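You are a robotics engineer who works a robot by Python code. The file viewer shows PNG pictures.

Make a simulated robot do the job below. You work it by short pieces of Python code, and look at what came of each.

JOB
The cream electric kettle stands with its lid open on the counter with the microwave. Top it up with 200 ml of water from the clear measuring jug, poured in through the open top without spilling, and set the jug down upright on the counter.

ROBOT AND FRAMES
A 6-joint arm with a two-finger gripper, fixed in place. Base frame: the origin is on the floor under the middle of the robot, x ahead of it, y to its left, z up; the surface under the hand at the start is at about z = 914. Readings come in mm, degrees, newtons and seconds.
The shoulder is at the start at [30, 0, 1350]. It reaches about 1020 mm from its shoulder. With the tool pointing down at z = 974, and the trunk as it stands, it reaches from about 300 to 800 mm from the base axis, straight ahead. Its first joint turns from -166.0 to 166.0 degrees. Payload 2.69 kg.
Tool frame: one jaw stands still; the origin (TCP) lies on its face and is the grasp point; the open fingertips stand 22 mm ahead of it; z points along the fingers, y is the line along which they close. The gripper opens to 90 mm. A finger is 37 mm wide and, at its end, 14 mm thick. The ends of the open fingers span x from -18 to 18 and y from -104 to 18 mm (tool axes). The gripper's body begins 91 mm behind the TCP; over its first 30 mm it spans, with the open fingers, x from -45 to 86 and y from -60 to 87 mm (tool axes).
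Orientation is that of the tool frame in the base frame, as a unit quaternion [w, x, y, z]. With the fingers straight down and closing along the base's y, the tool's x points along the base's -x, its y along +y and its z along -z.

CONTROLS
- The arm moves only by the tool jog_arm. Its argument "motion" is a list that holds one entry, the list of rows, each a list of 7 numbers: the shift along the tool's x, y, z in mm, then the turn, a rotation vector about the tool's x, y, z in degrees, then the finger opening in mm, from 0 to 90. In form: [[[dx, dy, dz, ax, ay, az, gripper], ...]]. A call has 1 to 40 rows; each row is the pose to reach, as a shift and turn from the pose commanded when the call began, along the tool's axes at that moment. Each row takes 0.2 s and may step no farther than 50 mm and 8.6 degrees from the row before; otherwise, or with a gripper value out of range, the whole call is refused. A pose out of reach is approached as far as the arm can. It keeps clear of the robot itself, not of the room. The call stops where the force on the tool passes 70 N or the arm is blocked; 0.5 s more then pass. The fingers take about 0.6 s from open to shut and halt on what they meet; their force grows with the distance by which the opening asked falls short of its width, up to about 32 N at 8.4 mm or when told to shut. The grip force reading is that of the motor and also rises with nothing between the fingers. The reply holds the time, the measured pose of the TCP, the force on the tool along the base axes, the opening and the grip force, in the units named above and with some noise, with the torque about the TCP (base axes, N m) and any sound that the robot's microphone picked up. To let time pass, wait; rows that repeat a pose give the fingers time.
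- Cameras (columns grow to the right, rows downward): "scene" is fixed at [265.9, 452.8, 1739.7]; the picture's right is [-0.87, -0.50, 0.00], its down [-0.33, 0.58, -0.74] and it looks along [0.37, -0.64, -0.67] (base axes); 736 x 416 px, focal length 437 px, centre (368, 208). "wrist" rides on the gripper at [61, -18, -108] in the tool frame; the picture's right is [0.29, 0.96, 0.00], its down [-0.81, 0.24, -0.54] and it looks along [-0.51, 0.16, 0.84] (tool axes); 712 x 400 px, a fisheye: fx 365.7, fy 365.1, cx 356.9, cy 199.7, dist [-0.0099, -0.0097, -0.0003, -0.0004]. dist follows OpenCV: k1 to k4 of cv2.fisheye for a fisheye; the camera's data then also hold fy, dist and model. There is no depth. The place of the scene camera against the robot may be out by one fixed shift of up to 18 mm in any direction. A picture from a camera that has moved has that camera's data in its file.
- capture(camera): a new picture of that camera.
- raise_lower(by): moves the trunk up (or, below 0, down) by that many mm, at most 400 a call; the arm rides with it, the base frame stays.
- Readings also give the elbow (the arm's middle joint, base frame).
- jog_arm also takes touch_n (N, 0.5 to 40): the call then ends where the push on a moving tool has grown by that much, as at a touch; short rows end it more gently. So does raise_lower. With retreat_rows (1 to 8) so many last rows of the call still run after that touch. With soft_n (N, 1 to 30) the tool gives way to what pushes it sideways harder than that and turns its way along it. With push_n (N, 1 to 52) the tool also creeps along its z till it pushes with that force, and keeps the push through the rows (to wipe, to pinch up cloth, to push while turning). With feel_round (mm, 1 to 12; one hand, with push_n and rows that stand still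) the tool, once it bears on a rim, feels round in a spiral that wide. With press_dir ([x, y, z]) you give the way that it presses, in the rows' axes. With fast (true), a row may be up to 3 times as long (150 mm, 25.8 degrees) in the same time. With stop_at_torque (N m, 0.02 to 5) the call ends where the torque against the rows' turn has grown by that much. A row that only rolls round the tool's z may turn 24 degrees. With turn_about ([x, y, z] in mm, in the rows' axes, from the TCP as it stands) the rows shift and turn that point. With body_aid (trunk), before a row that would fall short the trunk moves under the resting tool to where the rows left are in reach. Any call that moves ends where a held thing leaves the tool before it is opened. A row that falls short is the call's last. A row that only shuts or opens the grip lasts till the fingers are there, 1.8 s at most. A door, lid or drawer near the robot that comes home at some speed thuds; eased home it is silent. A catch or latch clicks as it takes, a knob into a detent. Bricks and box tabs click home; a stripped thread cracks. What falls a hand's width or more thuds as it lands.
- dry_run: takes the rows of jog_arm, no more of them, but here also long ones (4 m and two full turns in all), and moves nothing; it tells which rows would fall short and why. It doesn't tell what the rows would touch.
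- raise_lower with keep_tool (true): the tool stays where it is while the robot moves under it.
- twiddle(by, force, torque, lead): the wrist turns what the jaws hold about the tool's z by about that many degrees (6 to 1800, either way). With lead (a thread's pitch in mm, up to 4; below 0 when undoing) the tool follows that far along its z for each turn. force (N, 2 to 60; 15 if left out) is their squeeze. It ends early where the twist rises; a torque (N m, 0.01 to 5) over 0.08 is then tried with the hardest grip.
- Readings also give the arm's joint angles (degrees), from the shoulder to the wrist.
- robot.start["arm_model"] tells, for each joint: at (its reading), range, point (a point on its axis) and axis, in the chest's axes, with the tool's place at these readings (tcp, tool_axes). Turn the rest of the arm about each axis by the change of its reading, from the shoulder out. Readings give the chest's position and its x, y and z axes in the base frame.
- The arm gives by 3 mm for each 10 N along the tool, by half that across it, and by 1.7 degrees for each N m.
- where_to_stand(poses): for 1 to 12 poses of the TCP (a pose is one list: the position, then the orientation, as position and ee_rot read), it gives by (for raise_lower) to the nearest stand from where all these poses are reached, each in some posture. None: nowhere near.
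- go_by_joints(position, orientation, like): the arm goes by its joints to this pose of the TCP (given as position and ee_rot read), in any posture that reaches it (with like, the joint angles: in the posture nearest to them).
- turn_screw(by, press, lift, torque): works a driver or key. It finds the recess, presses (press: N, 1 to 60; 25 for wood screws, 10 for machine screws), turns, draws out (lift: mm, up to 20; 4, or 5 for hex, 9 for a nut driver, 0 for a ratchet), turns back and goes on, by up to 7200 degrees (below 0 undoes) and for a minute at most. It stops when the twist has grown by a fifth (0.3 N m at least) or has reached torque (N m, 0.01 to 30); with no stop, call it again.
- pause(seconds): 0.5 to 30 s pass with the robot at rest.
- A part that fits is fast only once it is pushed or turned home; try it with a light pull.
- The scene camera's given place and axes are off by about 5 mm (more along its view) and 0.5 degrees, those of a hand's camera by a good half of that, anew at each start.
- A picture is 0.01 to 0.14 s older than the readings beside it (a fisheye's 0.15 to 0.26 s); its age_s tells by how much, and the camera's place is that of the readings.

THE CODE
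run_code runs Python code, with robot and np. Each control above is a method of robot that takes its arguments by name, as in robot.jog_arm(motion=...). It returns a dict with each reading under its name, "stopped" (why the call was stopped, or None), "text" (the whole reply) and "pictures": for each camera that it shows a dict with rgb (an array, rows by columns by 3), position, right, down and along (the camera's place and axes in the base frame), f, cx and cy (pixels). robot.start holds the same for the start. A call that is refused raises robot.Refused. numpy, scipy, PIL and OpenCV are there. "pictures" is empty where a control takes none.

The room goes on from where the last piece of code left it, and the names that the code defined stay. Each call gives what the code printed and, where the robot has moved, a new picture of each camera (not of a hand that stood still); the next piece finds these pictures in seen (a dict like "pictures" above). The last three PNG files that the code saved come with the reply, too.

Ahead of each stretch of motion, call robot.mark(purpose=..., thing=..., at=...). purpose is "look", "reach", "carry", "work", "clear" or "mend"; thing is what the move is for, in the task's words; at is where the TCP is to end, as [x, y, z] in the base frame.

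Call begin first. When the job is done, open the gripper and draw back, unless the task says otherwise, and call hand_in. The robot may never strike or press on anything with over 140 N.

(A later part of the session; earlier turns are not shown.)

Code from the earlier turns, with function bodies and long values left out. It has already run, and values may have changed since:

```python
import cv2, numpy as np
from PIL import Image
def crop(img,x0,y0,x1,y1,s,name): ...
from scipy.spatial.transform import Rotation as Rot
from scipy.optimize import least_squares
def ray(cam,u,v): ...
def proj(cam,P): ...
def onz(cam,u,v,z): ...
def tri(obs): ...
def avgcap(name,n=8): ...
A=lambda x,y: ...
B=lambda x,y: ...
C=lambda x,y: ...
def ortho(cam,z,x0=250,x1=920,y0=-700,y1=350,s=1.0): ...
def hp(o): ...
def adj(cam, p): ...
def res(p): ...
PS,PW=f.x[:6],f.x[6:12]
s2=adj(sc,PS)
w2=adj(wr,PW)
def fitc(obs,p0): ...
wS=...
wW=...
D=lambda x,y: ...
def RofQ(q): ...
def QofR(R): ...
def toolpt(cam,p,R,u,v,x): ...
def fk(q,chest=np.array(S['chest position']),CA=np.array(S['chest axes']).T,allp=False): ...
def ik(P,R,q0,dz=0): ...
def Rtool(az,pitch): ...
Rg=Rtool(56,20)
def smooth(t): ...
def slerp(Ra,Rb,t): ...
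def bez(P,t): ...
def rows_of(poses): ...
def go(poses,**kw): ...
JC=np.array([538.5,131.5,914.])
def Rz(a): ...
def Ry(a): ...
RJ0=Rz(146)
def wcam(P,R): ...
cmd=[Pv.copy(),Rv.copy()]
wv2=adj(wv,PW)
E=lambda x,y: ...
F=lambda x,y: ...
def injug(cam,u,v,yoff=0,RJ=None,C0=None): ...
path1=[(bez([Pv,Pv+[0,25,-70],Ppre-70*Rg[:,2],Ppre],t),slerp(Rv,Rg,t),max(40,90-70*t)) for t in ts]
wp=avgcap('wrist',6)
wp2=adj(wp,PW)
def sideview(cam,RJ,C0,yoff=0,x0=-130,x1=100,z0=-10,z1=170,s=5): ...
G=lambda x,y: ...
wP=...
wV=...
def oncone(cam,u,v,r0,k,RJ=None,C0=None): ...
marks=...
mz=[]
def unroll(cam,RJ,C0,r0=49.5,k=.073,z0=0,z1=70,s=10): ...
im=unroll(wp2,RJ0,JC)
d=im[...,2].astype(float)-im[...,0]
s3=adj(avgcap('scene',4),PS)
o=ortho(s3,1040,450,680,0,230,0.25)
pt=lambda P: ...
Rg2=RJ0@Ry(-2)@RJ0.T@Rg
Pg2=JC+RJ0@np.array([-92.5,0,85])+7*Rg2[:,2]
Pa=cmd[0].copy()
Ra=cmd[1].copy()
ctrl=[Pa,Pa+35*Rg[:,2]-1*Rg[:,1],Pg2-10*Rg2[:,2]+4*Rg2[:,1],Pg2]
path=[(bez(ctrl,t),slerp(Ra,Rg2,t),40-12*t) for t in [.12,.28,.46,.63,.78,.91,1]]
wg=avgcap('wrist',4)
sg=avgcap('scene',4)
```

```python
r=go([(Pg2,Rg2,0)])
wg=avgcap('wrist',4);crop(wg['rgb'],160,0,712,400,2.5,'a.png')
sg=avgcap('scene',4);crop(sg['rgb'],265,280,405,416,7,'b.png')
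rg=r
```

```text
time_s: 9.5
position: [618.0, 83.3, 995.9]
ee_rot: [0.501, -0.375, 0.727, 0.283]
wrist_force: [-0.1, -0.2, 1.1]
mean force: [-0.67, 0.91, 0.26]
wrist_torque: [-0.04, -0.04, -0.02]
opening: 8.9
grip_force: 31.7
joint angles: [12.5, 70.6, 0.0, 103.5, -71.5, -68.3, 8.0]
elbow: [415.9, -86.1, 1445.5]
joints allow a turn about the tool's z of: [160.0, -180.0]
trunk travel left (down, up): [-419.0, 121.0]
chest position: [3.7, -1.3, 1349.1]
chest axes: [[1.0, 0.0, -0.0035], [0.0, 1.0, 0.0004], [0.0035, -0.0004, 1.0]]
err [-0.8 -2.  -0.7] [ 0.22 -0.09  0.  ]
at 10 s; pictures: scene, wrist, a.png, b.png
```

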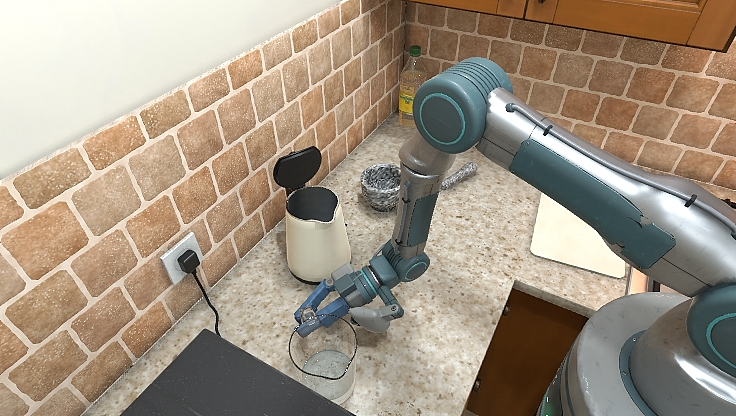

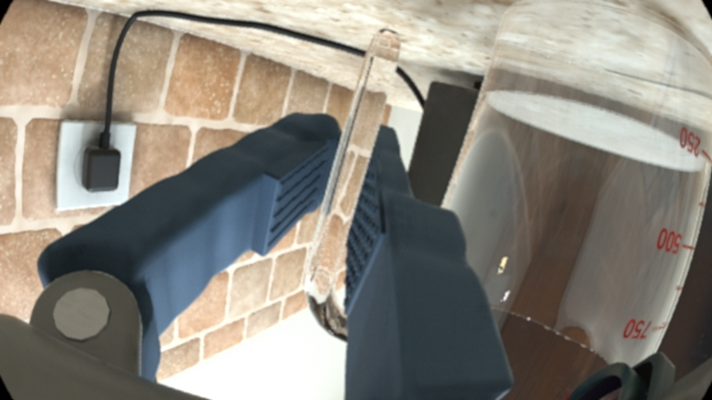

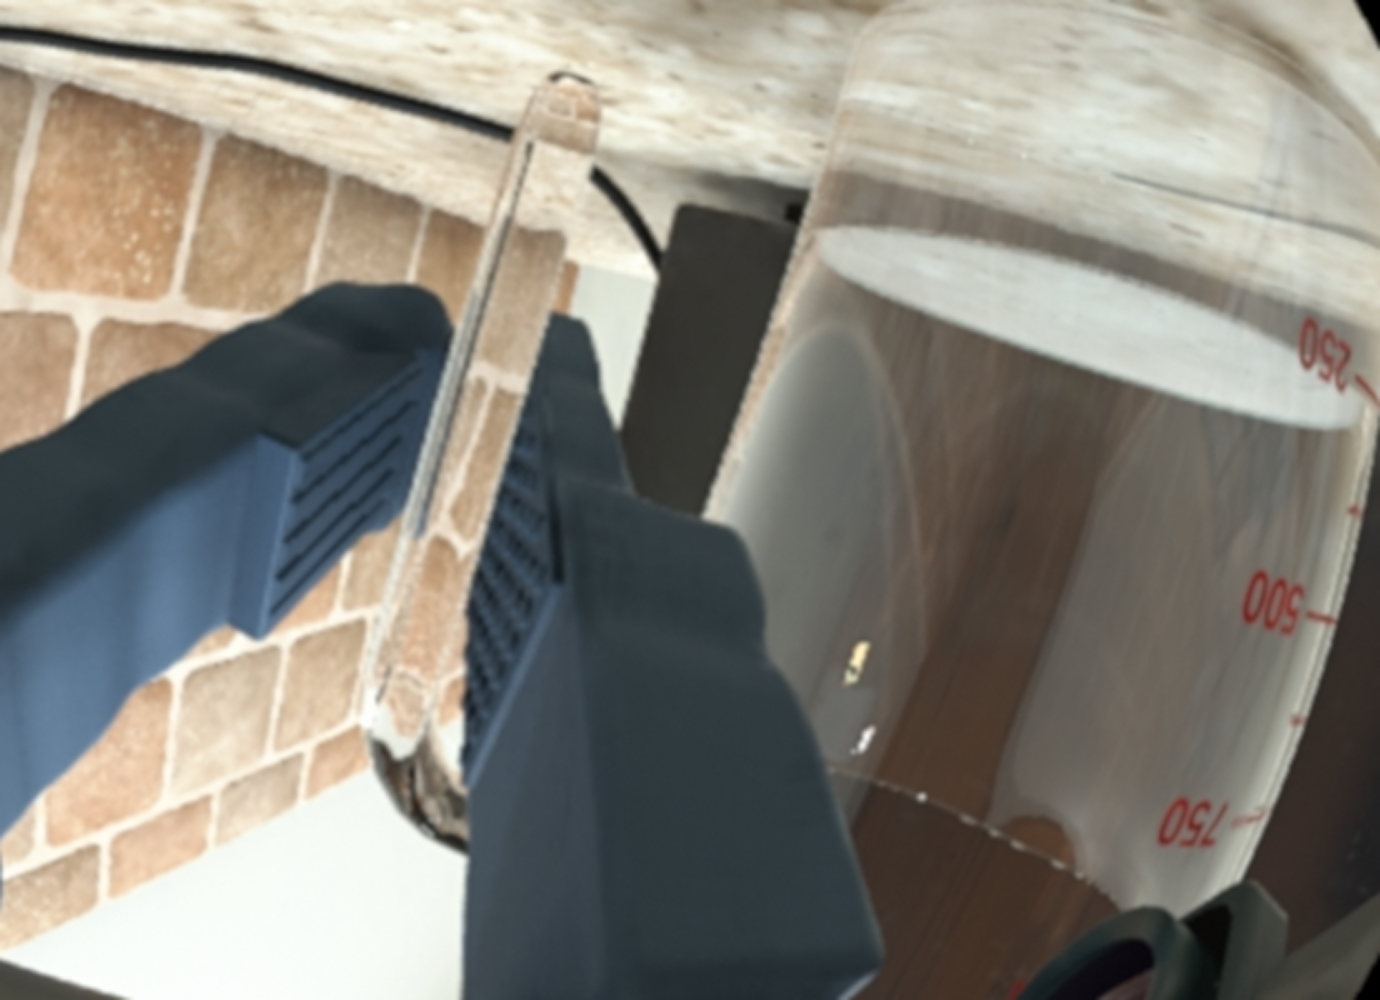

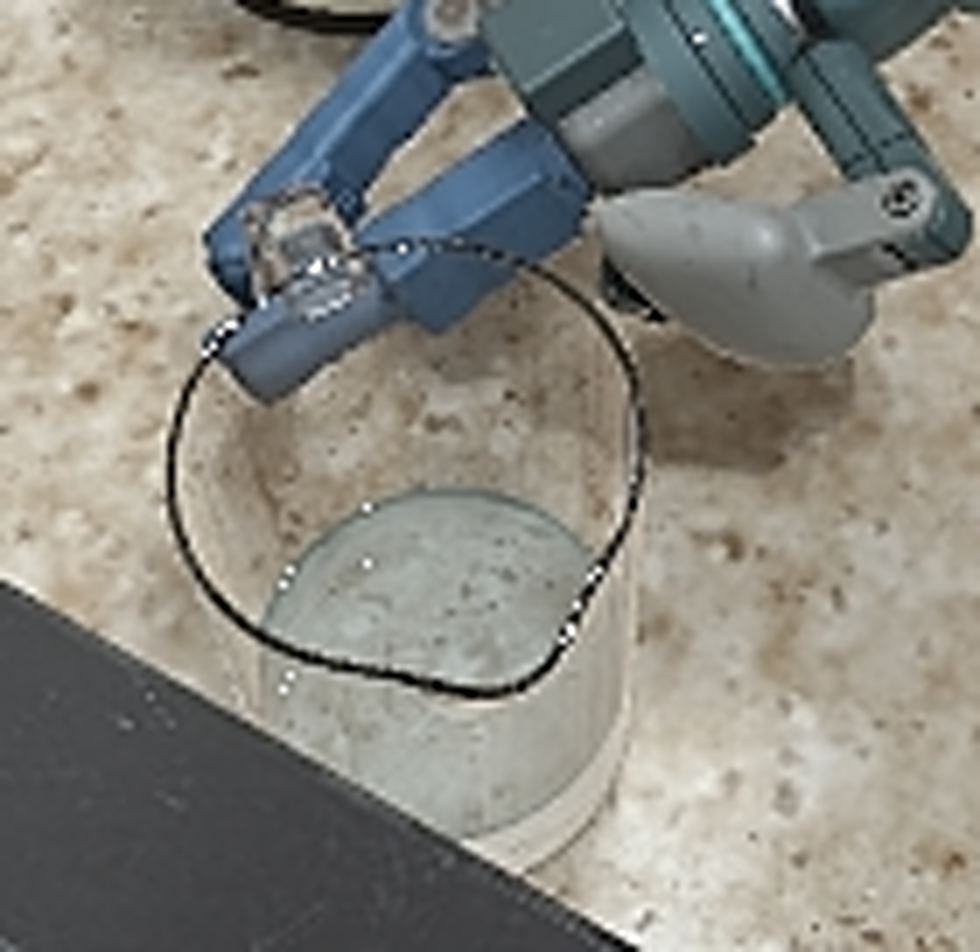

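```python
Tj_p=RJ0.T@(Pg2-JC);Tj_R=RJ0.T@Rg2
KC=np.array([734.4,-121.6,1108.5]);lip=np.array([71,0,141.]);AZ=15
def pourpose(tilt,fw,up,lat=0):
    RJ=Rz(AZ)@Ry(tilt);L=KC+Rz(AZ)@np.array([fw,lat,up]);return L+RJ@(Tj_p-lip),RJ@Tj_R
robot.mark(purpose='carry',thing='clear measuring jug',at=[float(x) for x in pourpose(48,-28,35)[0]])
Pl=Pg2+[0,-4,45]
r=go([(Pg2+[0,-4*t*t,45*t],Rg2,0) for t in (.08,.28,.58,.85,1)])
wl=avgcap('wrist',4);crop(wl['rgb'],160,0,712,400,2.5,'a.png')
rl=r
```

```text
time_s: 11.1
position: [619.2, 81.7, 1042.4]
ee_rot: [0.5, -0.379, 0.726, 0.282]
wrist_force: [-0.1, 0.4, -4.1]
wrist_torque: [-0.17, -0.31, 0.0]
opening: 8.5
grip_force: 31.7
joint angles: [12.9, 64.2, 0.0, 107.8, -72.5, -67.6, 9.7]
elbow: [404.0, -83.7, 1489.0]
joints allow a turn about the tool's z of: [160.0, -180.0]
trunk travel left (down, up): [-419.0, 121.0]
chest position: [4.3, -1.4, 1349.1]
chest axes: [[1.0, 0.0, -0.0039], [0.0, 1.0, 0.0005], [0.0039, -0.0005, 1.0]]
err [0.4 0.4 0.8] [-0.1  -0.24  0.35]
at 11 s; pictures: scene, wrist, a.png
```

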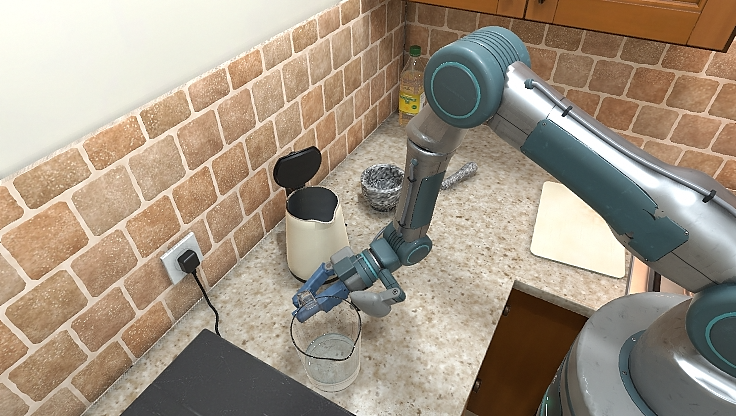

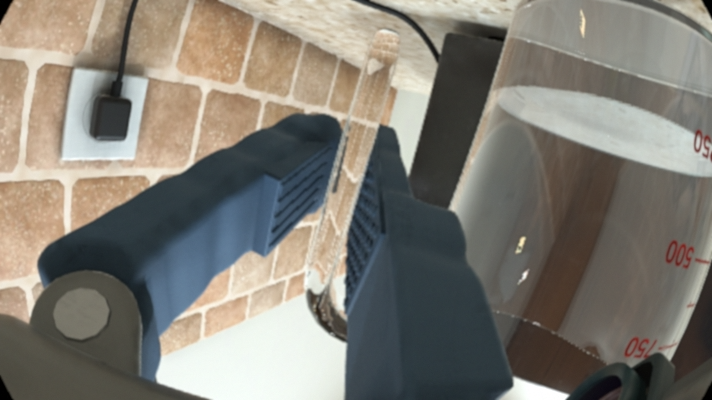

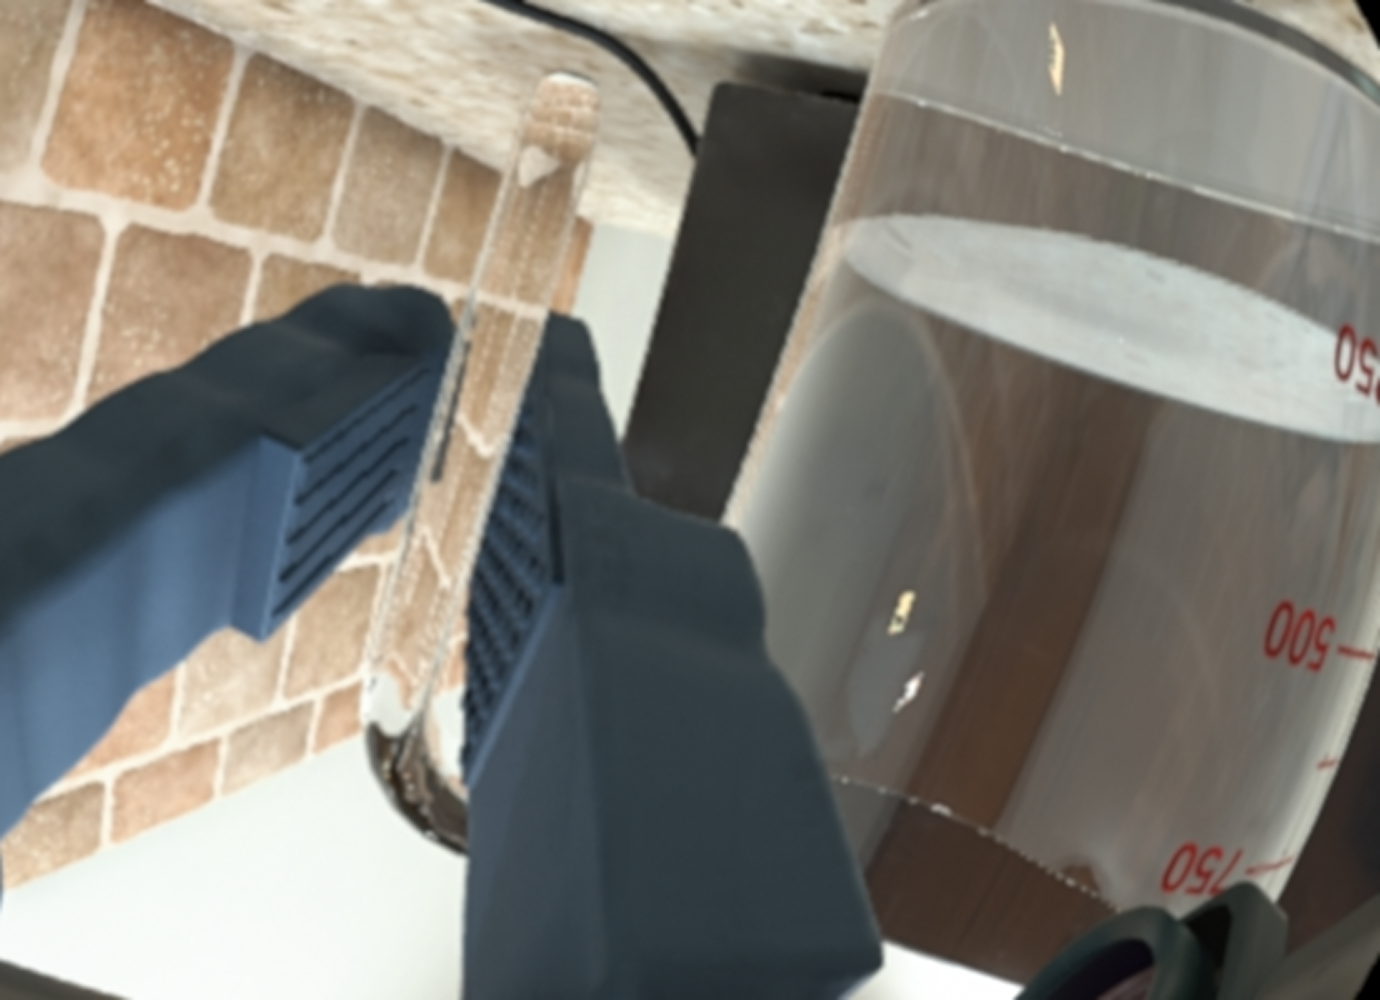

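```python
sl=avgcap('scene',4);sl2=adj(sl,PS);wl2=adj(wl,PW);wg2=adj(wg,PW)
H=lambda x,y:(160+(x+.5)/2.5-.5,(y+.5)/2.5-.5)
def rout(z): return 50.2+0.066*z
def jugsurf(th,z,inner=False):
    w=np.clip(1-np.abs(np.degrees((th+np.pi)%(2*np.pi)-np.pi))/38,0,1);w=w*w*(3-2*w)*0.5+0.5*w*w
    h=np.clip((z-116)/28,0,1)
    r=rout(z)-(1.6 if inner else 0)+12*w*h**1.5
    return np.stack([r*np.cos(th),r*np.sin(th),z-3*w*h*h],-1)
def jugpose(P,R): RJ=R@Tj_R.T;return P-RJ@Tj_p,RJ
def overlay(cam,C0,RJ,box,s,name,extra=()):
    x0,y0,x1,y1=box;im=cv2.resize(cam['rgb'][y0:y1,x0:x1],None,fx=s,fy=s,interpolation=cv2.INTER_CUBIC)
    th=np.linspace(-np.pi,np.pi,73)
    for pts,col in [(jugsurf(th,np.full_like(th,144))@RJ.T+C0,(255,0,0)),(jugsurf(th,np.full_like(th,2))@RJ.T+C0,(0,200,0)),*extra]:
        for u,v in proj(cam,pts): cv2.circle(im,(int((u-x0+.5)*s),int((v-y0+.5)*s)),2,col,-1)
    Image.fromarray(im).save(name)
# same features before and after the lift
fb=[(1310,340),(1255,593),(1320,617),(1297,720),(1172,822),(1245,821)]
fa=[(1348,353),(1278,625),(1352,653),(1327,763),(1176,868),(1266,863)]
X=np.array([oncone(wg2,*H(*p),50.2,.066) for p in fb[:2]+fb[4:5]]+[[-94,0,30],[-93,0,127]]);print(X.round(1))
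ua=np.array([H(*p) for p in fa[:2]+fa[4:5]]+list(proj(wg2,X[3:]@RJ0.T+JC)))
def rr(p):
    Rr=Rot.from_rotvec(np.radians(p[:3])).as_matrix();h=np.array([-96,0,85])
    return np.r_[(proj(wg2,((X-h)@Rr.T+h+p[3:])@RJ0.T+JC)-ua).ravel(),p[3:]/1.]
f=least_squares(rr,np.zeros(6));print(f.x.round(2),f.fun.round(1))
Rr=Rot.from_rotvec(np.radians(f.x[:3])).as_matrix();h=np.array([-96,0,85])
RJ1=RJ0@Rr;JC1=JC+RJ0@(h+f.x[3:]-Rr@h)
Tj_p=RJ1.T@(Pg2-JC1);Tj_R=RJ1.T@Rg2
C1,RJl=jugpose(np.array(rl['position']),RofQ(rl['ee_rot']))
overlay(sl2,C1,RJl,(270,275,400,405),7,'a.png');overlay(wl2,C1,RJl,(300,0,712,400),2.5,'b.png')
```

```text
[[-11.   51.5  36.9]
 [-11.7  53.4  67.4]
 [-12.   55.2  95.9]
 [-94.    0.   30. ]
 [-93.    0.  127. ]]
[ 1.84  0.18  5.18 -0.    0.25  0.43] [-0.7 -0.5 -0.2  0.8  0.4  0.1  0.2 -0.4  0.2 -0.1 -0.   0.2  0.4]
at 11 s; pictures: a.png, b.png
```

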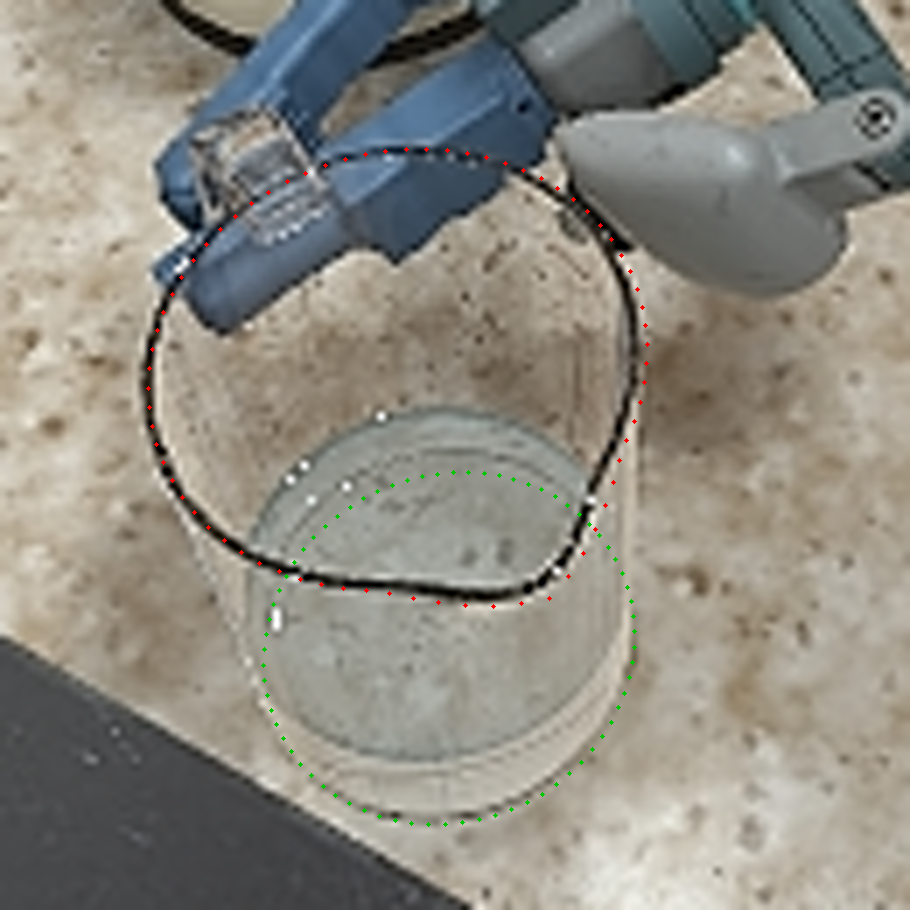

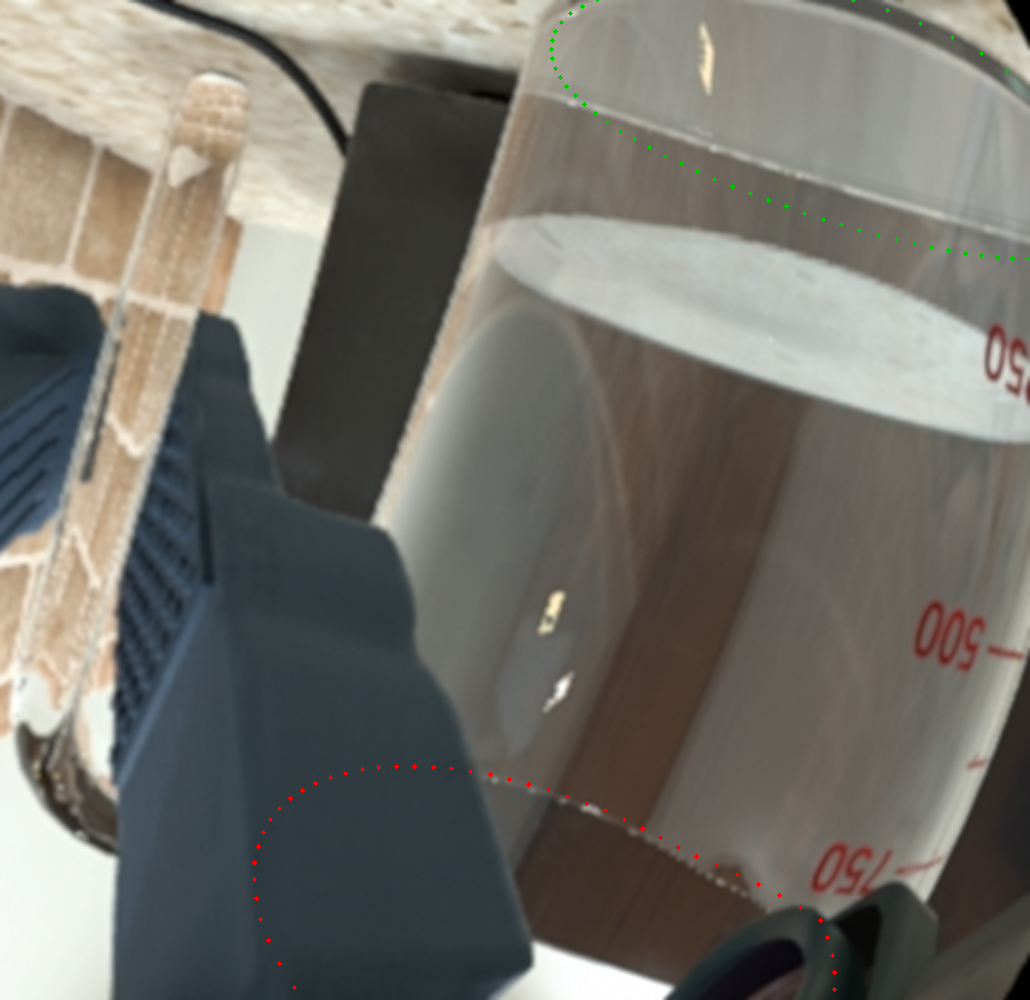

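```python
from scipy.spatial import cKDTree
g=np.mgrid[-60:72:1.,-60:60.1:1.,5:144:1.].reshape(3,-1).T
rin=np.hypot(*jugsurf(np.arctan2(g[:,1],g[:,0]),g[:,2],True)[:,:2].T)
VOX=g[np.hypot(g[:,0],g[:,1])<rin]
print([(v,round((VOX[:,2]<z).sum()/1000)) for v,z in zip(marks,mz)])
def volat(t,pt):
    n=np.array([-np.sin(np.radians(t)),0,np.cos(np.radians(t))]);return round(((VOX-pt)@n<0).sum()/1000)
for t in range(50,86,2): print(t,volat(t,[69.5,0,141]),volat(t,[58,0,144]),volat(t,[57.5,0,121]))
th=np.linspace(-np.pi,np.pi,120)
JP=np.vstack([jugsurf(th,np.full_like(th,z)) for z in np.linspace(0,144,49)])
KP=[np.c_[KC[0]+r_*np.cos(th),KC[1]+r_*np.sin(th),np.full_like(th,z)] for z,r_ in zip(np.linspace(914,1111,60),np.linspace(84,60,60))]
ks=np.array([662,-86.4,1111]);u=np.array([.89,-.454,0]);v=np.array([.454,.89,0])
for s_ in(-1,1): KP.append(np.linspace(ks+s_*8*v,KC+[0,0,2]-52*u+s_*30*v,20))
for z in np.linspace(1112,1215,35):
    w=np.sqrt(max(59**2-(z-1171)**2,200));KP.append(np.array([[KC[0],KC[1],z]+u*(60-14*(z-1112)/103)+v*s_ for s_ in np.linspace(-w,w,40)]))
KP=np.vstack(KP);KT=cKDTree(KP)
HP=np.vstack([np.mgrid[-45:87:11,-60:100:10,-280:-90:10].reshape(3,-1).T,np.mgrid[-18:19:9,-60:31:10,-90:25:8].reshape(3,-1).T])
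def clear(P,R):
    C0,RJ=jugpose(P,R);return round(KT.query(JP@RJ.T+C0)[0].min()),round(KT.query(HP@R.T+P)[0].min())
for t,fw,up in[(48,-30,32),(56,-24,24),(62,-22,20),(70,-22,18),(80,-22,18)]: print(t,clear(*pourpose(t,fw,up,3)))
Pe,Re=pourpose(48,-30,32,3);Ce,RJe=jugpose(Pe,Re)
Cs,RJs=jugpose(*cmd);mid=np.array([0,0,60.])
Ms,Me=Cs+RJs@mid,Ce+RJe@mid;print(Ms,Me)
e0=Rot.from_matrix(RJs).as_euler('ZYX',degrees=True);print(e0)
def carry(t):
    a=e0[0]+(AZ-e0[0])*t;tt=48*max(0,(t-.45)/.55)**1.6
    RJ=Rot.from_euler('ZYX',[a,e0[1]*(1-t)+tt,e0[2]*(1-t)],degrees=True).as_matrix()
    Mm=bez([Ms,Ms+[15,-50,110],Me+[-75,20,15],Me],t)
    return Mm+RJ@(Tj_p-mid),RJ@Tj_R
N=28
path2=[(*carry(smooth(t)),0) for t in np.linspace(0,1,N+1)[1:]]
q=np.array(rl['joint angles']);Rp=cmd[1]
for P,R,_ in path2:
    q,e=ik(P,R,q);print(P.round(),q.round(),clear(P,R),np.degrees(Rot.from_matrix(R@Rp.T).magnitude()).round(1));Rp=R
print(robot.dry_run(motion=[rows_of(path2)])['text'])
```

```text
[(125, 131), (250, 251), (375, 384), (500, 506), (625, 631), (750, 762), (875, 886), (1000, 1015)]
50 455 607 406
52 408 565 371
54 362 519 336
56 317 473 302
58 275 427 270
60 236 383 240
62 198 340 211
64 164 299 184
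66 132 260 158
68 103 223 134
70 77 189 111
72 54 155 90
74 35 125 71
76 19 96 53
78 7 71 38
80 1 48 25
82 0 29 13
84 0 13 5
48 (16, 76)
56 (12, 72)
62 (12, 72)
70 (16, 75)
80 (23, 81)
[ 533.48857791  119.16107326 1019.28122402] [ 600.61265503 -154.3423825  1139.06370349]
[1.51182223e+02 9.69967514e-02 1.84894364e+00]
[ 619.   80. 1043.] [ 13.  64.  -0. 107. -72. -67.  11.] (180, 67) 0.5
[ 618.   76. 1046.] [ 13.  64.  -0. 108. -71. -67.  10.] (178, 68) 1.5
[ 617.   70. 1052.] [ 13.  63.  -0. 110. -68. -67.   9.] (175, 69) 2.4
[ 615.   61. 1059.] [ 14.  62.   0. 113. -65. -68.   8.] (171, 70) 3.2
[ 613.   49. 1068.] [ 14.  60.  -0. 116. -61. -68.   6.] (166, 68) 3.9
[ 609.   35. 1077.] [ 15.  58.  -0. 119. -57. -69.   5.] (159, 64) 4.6
[ 604.   19. 1087.] [ 16.  56.   0. 122. -52. -70.   3.] (151, 56) 5.2
[5.980e+02 1.000e+00 1.097e+03] [ 16.  55.  -0. 126. -46. -71.   2.] (142, 43) 5.7
[ 590.  -18. 1107.] [ 17.  53.   0. 130. -40. -72.   1.] (132, 32) 6.2
[ 582.  -39. 1117.] [ 17.  51.  -0. 133. -34. -74.  -0.] (121, 37) 6.5
[ 572.  -60. 1126.] [ 17.  50.  -0. 136. -27. -76.  -1.] (109, 58) 6.8
[ 562.  -82. 1135.] [ 17.  48.   0. 139. -20. -78.  -0.] (98, 76) 7.1
[ 551. -103. 1142.] [ 16.  47.  -0. 141. -12. -79.   0.] (87, 89) 7.2
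[ 541. -122. 1150.] [ 15.  46.   0. 143.  -3. -80.   1.] (78, 97) 7.4
[ 531. -138. 1159.] [ 12.  45.  -0. 144.   7. -80.  -0.] (68, 108) 7.6
[ 523. -152. 1168.] [  9.  43.   0. 144.  18. -79.  -2.] (60, 120) 7.8
[ 517. -164. 1177.] [  6.  42.   0. 143.  30. -77.  -6.] (55, 133) 8.0
[ 514. -172. 1186.] [  2.  41.  -0. 141.  42. -75. -11.] (52, 143) 8.0
[ 513. -177. 1194.] [ -1.  40.   0. 138.  53. -73. -19.] (50, 150) 7.9
[ 515. -180. 1201.] [ -3.  41.  -0. 134.  64. -72. -27.] (47, 154) 7.7
[ 519. -181. 1207.] [ -4.  41.   0. 129.  73. -73. -36.] (44, 141) 7.3
[ 525. -181. 1212.] [ -5.  43.   0. 124.  81. -75. -44.] (40, 126) 6.8
[ 532. -179. 1216.] [ -6.  44.   0. 119.  88. -77. -52.] (35, 112) 6.2
[ 540. -178. 1219.] [ -6.  46.   0. 114.  93. -79. -59.] (30, 100) 5.4
[ 547. -176. 1221.] [ -7.  48.   0. 110.  97. -82. -65.] (25, 90) 4.4
[ 553. -174. 1222.] [ -7.  49.   0. 106.  99. -84. -69.] (20, 82) 3.3
[ 557. -173. 1223.] [ -7.  50.   0. 104. 101. -85. -71.] (17, 78) 2.1
[ 558. -173. 1223.] [ -7.  50.  -0. 104. 101. -86. -72.] (16, 76) 0.7
every row is in reach
at 11 s; pictures: scene, wrist
```

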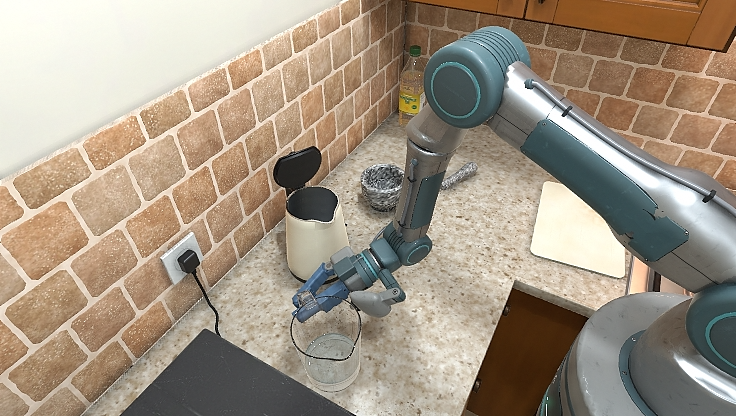

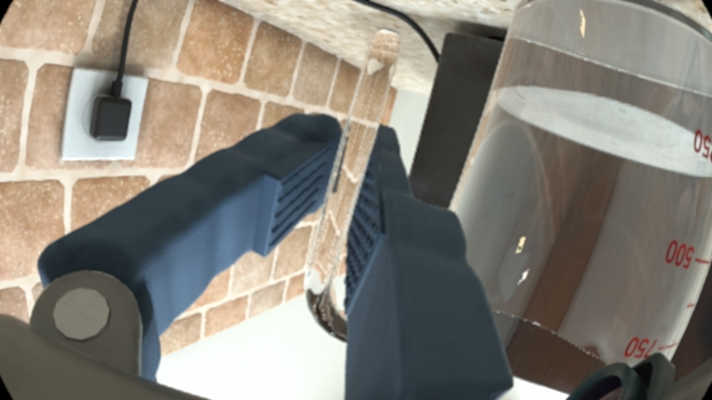

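```python
Pe,Re=pourpose(45,-32,42,3);Ce,RJe=jugpose(Pe,Re);Me=Ce+RJe@mid
def carry(t):
    a=e0[0]+(AZ-e0[0])*t;tt=45*max(0,(t-.45)/.55)**1.6
    RJ=Rot.from_euler('ZYX',[a,e0[1]*(1-t)+tt,e0[2]*(1-t)],degrees=True).as_matrix()
    Mm=bez([Ms,Ms+[0,-40,130],Me+[-58,25,15],Me],t)
    return Mm+RJ@(Tj_p-mid),RJ@Tj_R
N=30
path2=[(*carry(smooth(t)),0) for t in np.linspace(0,1,N+1)[1:]]
cl=np.array([clear(P,R) for P,R,_ in path2]);print(cl.min(0))
d=robot.dry_run(motion=[rows_of(path2)])['text'];print(d)
if 'every row' in d and cl.min()>15:
    robot.mark(purpose='carry',thing='clear measuring jug',at=[float(x) for x in Pe])
    r=go(path2)
    robot.mark(purpose='work',thing='clear measuring jug',at=[float(x) for x in pourpose(72,-22,20,3)[0]])
    r=robot.pause(seconds=3);print(r['text']);rw0=r
    def look(r):
        global sN,wN
        sN=adj(avgcap('scene',3),PS);wN=adj(avgcap('wrist',3),PW)
        C1,RJl=jugpose(np.array(r['position']),RofQ(r['ee_rot']))
        kr=(np.c_[KC[0]+58*np.cos(th),KC[1]+58*np.sin(th),np.full_like(th,KC[2])][::2],(0,120,255))
        overlay(sN,C1,RJl,(260,120,440,280),6,'a.png',[kr]);overlay(wN,C1,RJl,(300,0,712,400),2.5,'b.png',[kr])
        print('jug ypr',Rot.from_matrix(RJl).as_euler('ZYX',degrees=True).round(1),'tilt',np.degrees(np.arccos(RJl[2,2])).round(2))
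    look(r)
```

```text
[23 41]
every row is in reach
time_s: 17.5
position: [553.8, -174.7, 1224.6]
ee_rot: [0.248, 0.305, 0.701, -0.595]
wrist_force: [-0.1, 0.7, -3.6]
wrist_torque: [-0.06, 0.17, -0.02]
opening: 8.2
grip_force: 31.9
joint angles: [-6.6, 48.5, 0.0, 106.3, 100.9, -84.4, -68.6]
elbow: [358.4, 37.9, 1587.1]
joints allow a turn about the tool's z of: [240.0, -100.0]
trunk travel left (down, up): [-419.0, 121.0]
chest position: [5.6, -0.1, 1349.2]
chest axes: [[1.0, 0.0, -0.004], [0.0, 1.0, -0.0001], [0.004, 0.0001, 1.0]]
err [ 1.3 -0.  -0.5] [-0.    0.56  0.2 ]
time_s: 20.5
position: [553.6, -174.6, 1224.8]
ee_rot: [0.248, 0.305, 0.701, -0.595]
wrist_force: [0.3, 0.3, -4.1]
mean force: [0.03, 0.07, -4.0]
wrist_torque: [-0.06, 0.17, 0.0]
opening: 8.2
grip_force: 31.9
joint angles: [-6.6, 48.4, 0.0, 106.3, 100.9, -84.4, -68.6]
elbow: [358.1, 38.9, 1595.0]
trunk travel left (down, up): [-419.0, 121.0]
chest position: [5.4, -0.1, 1349.2]
chest axes: [[1.0, 0.0, -0.0038], [0.0, 1.0, -0.0001], [0.0038, 0.0001, 1.0]]
jug ypr [15.3 45.5  0.2] tilt 45.54
at 20 s; pictures: scene, wrist, a.png, b.png
```

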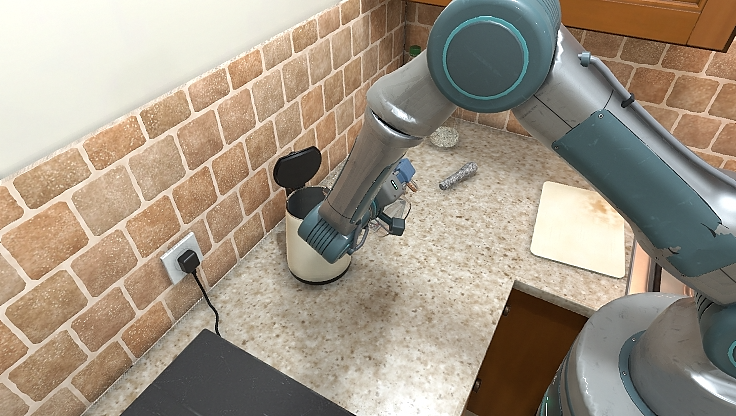

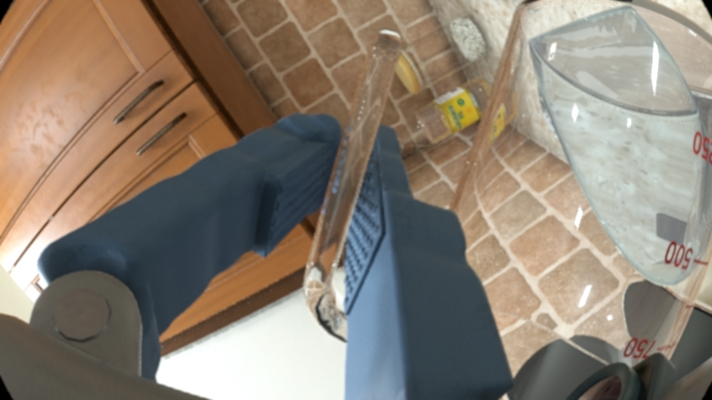

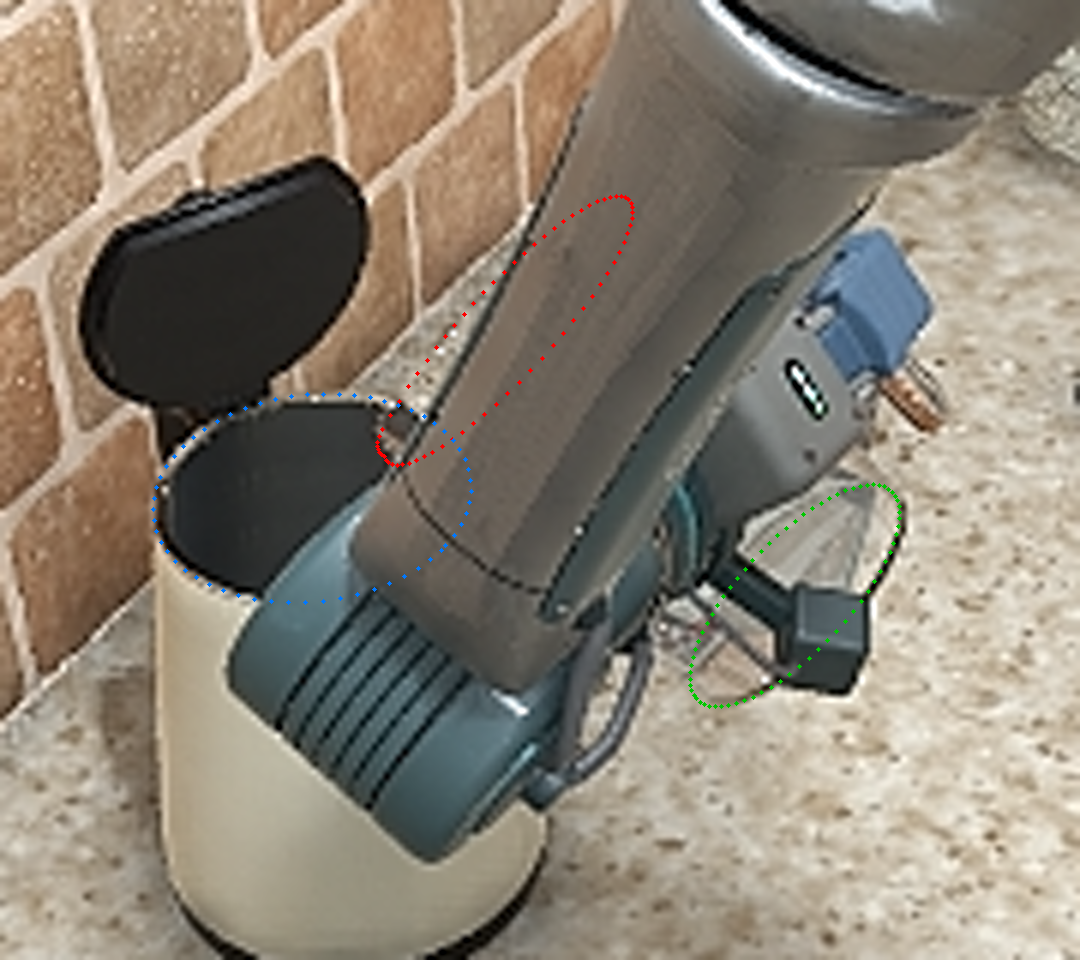

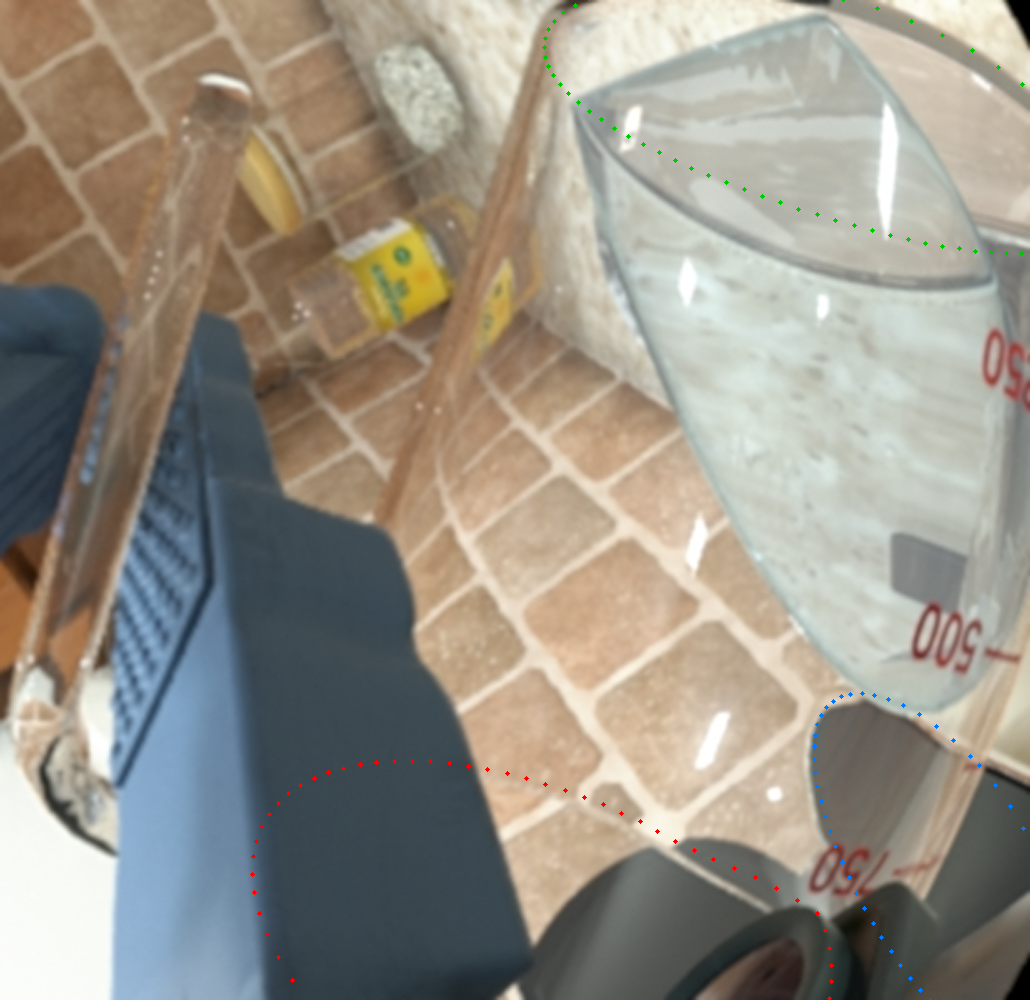

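```python
def waterline(RJ,V):
    n=RJ[2];hh=np.sort(VOX@n)[int(V*1000*1.012)]
    pts=[]
    zs=np.linspace(4.5,144,280)
    for t in np.linspace(-np.pi,np.pi,145):
        s=jugsurf(np.full_like(zs,t),zs,True);d=s@n-hh
        i=np.where(d[:-1]*d[1:]<0)[0]
        if len(i): pts.append(s[i[0]])
    for y in np.linspace(-49,49,30):
        x=(hh-n[2]*4.5-n[1]*y)/n[0]
        if np.hypot(x,y)<49: pts.append([x,y,4.5])
    return np.array(pts)
def wlook(r,Vs,name='c.png'):
    C1,RJl=jugpose(np.array(r['position']),RofQ(r['ee_rot']))
    c=adj(wcam(np.array(r['position']),RofQ(r['ee_rot'])),PW);c['rgb']=wN['rgb']
    overlay(c,C1,RJl,(480,0,712,400),3,name,[(waterline(RJl,V)@RJl.T+C1,col) for V,col in zip(Vs,[(255,0,255),(0,0,255),(255,140,0)])])
wlook(rw0,[260],'w0.png');w0img=wN
def pp(t):
    return (*pourpose(t,np.interp(t,[45,56,62,80],[-32,-23,-20,-20]),np.interp(t,[45,56,62,70,80],[42,27,23,20,18]),3),0)
path=[pp(t) for t in [46,48,50.5,53,55,56.5,57.7,58.8,59.8,60.8,61.8,62.8,63.7,64.6,65.4,66]]
r=go(path)
r=robot.pause(seconds=1);print(r['mean force'])
r=robot.pause(seconds=1.5);print(r['text'])
look(r);wlook(r,[130,160,200])
im=np.hstack([np.array(Image.open('w0.png')),np.array(Image.open('c.png'))]);Image.fromarray(im).save('c.png')
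```

```text
time_s: 24.2
position: [600.7, -159.9, 1257.0]
ee_rot: [0.137, 0.189, 0.703, -0.672]
wrist_force: [-0.2, 1.0, -3.9]
wrist_torque: [-0.02, 0.1, 0.02]
opening: 8.2
grip_force: 31.4
joint angles: [-7.5, 52.6, 0.0, 94.0, 101.1, -93.2, -96.0]
elbow: [373.3, 49.0, 1565.0]
joints allow a turn about the tool's z of: [260.0, -70.0]
trunk travel left (down, up): [-419.0, 121.0]
chest position: [5.7, -0.0, 1349.2]
chest axes: [[1.0, 0.0, -0.0041], [0.0, 1.0, -0.0001], [0.0041, 0.0001, 1.0]]
err [0.7 2.1 1. ] [-0.06 -0.05 -0.19]
[0.49, 0.19, -3.59]
time_s: 26.9
position: [600.6, -159.8, 1257.0]
ee_rot: [0.137, 0.188, 0.704, -0.671]
wrist_force: [-0.6, -0.5, -2.9]
mean force: [0.04, -0.15, -3.76]
wrist_torque: [-0.02, 0.05, 0.02]
opening: 8.2
grip_force: 32.0
joint angles: [-7.5, 52.6, 0.0, 94.0, 101.1, -93.2, -96.0]
elbow: [373.3, 49.0, 1565.0]
trunk travel left (down, up): [-419.0, 121.0]
chest position: [5.6, -0.0, 1349.2]
chest axes: [[1.0, 0.0, -0.004], [0.0, 1.0, -0.0002], [0.004, 0.0002, 1.0]]
jug ypr [15.1 66.   0.2] tilt 66.0
at 28 s; pictures: scene, wrist, a.png, b.png, c.png
```

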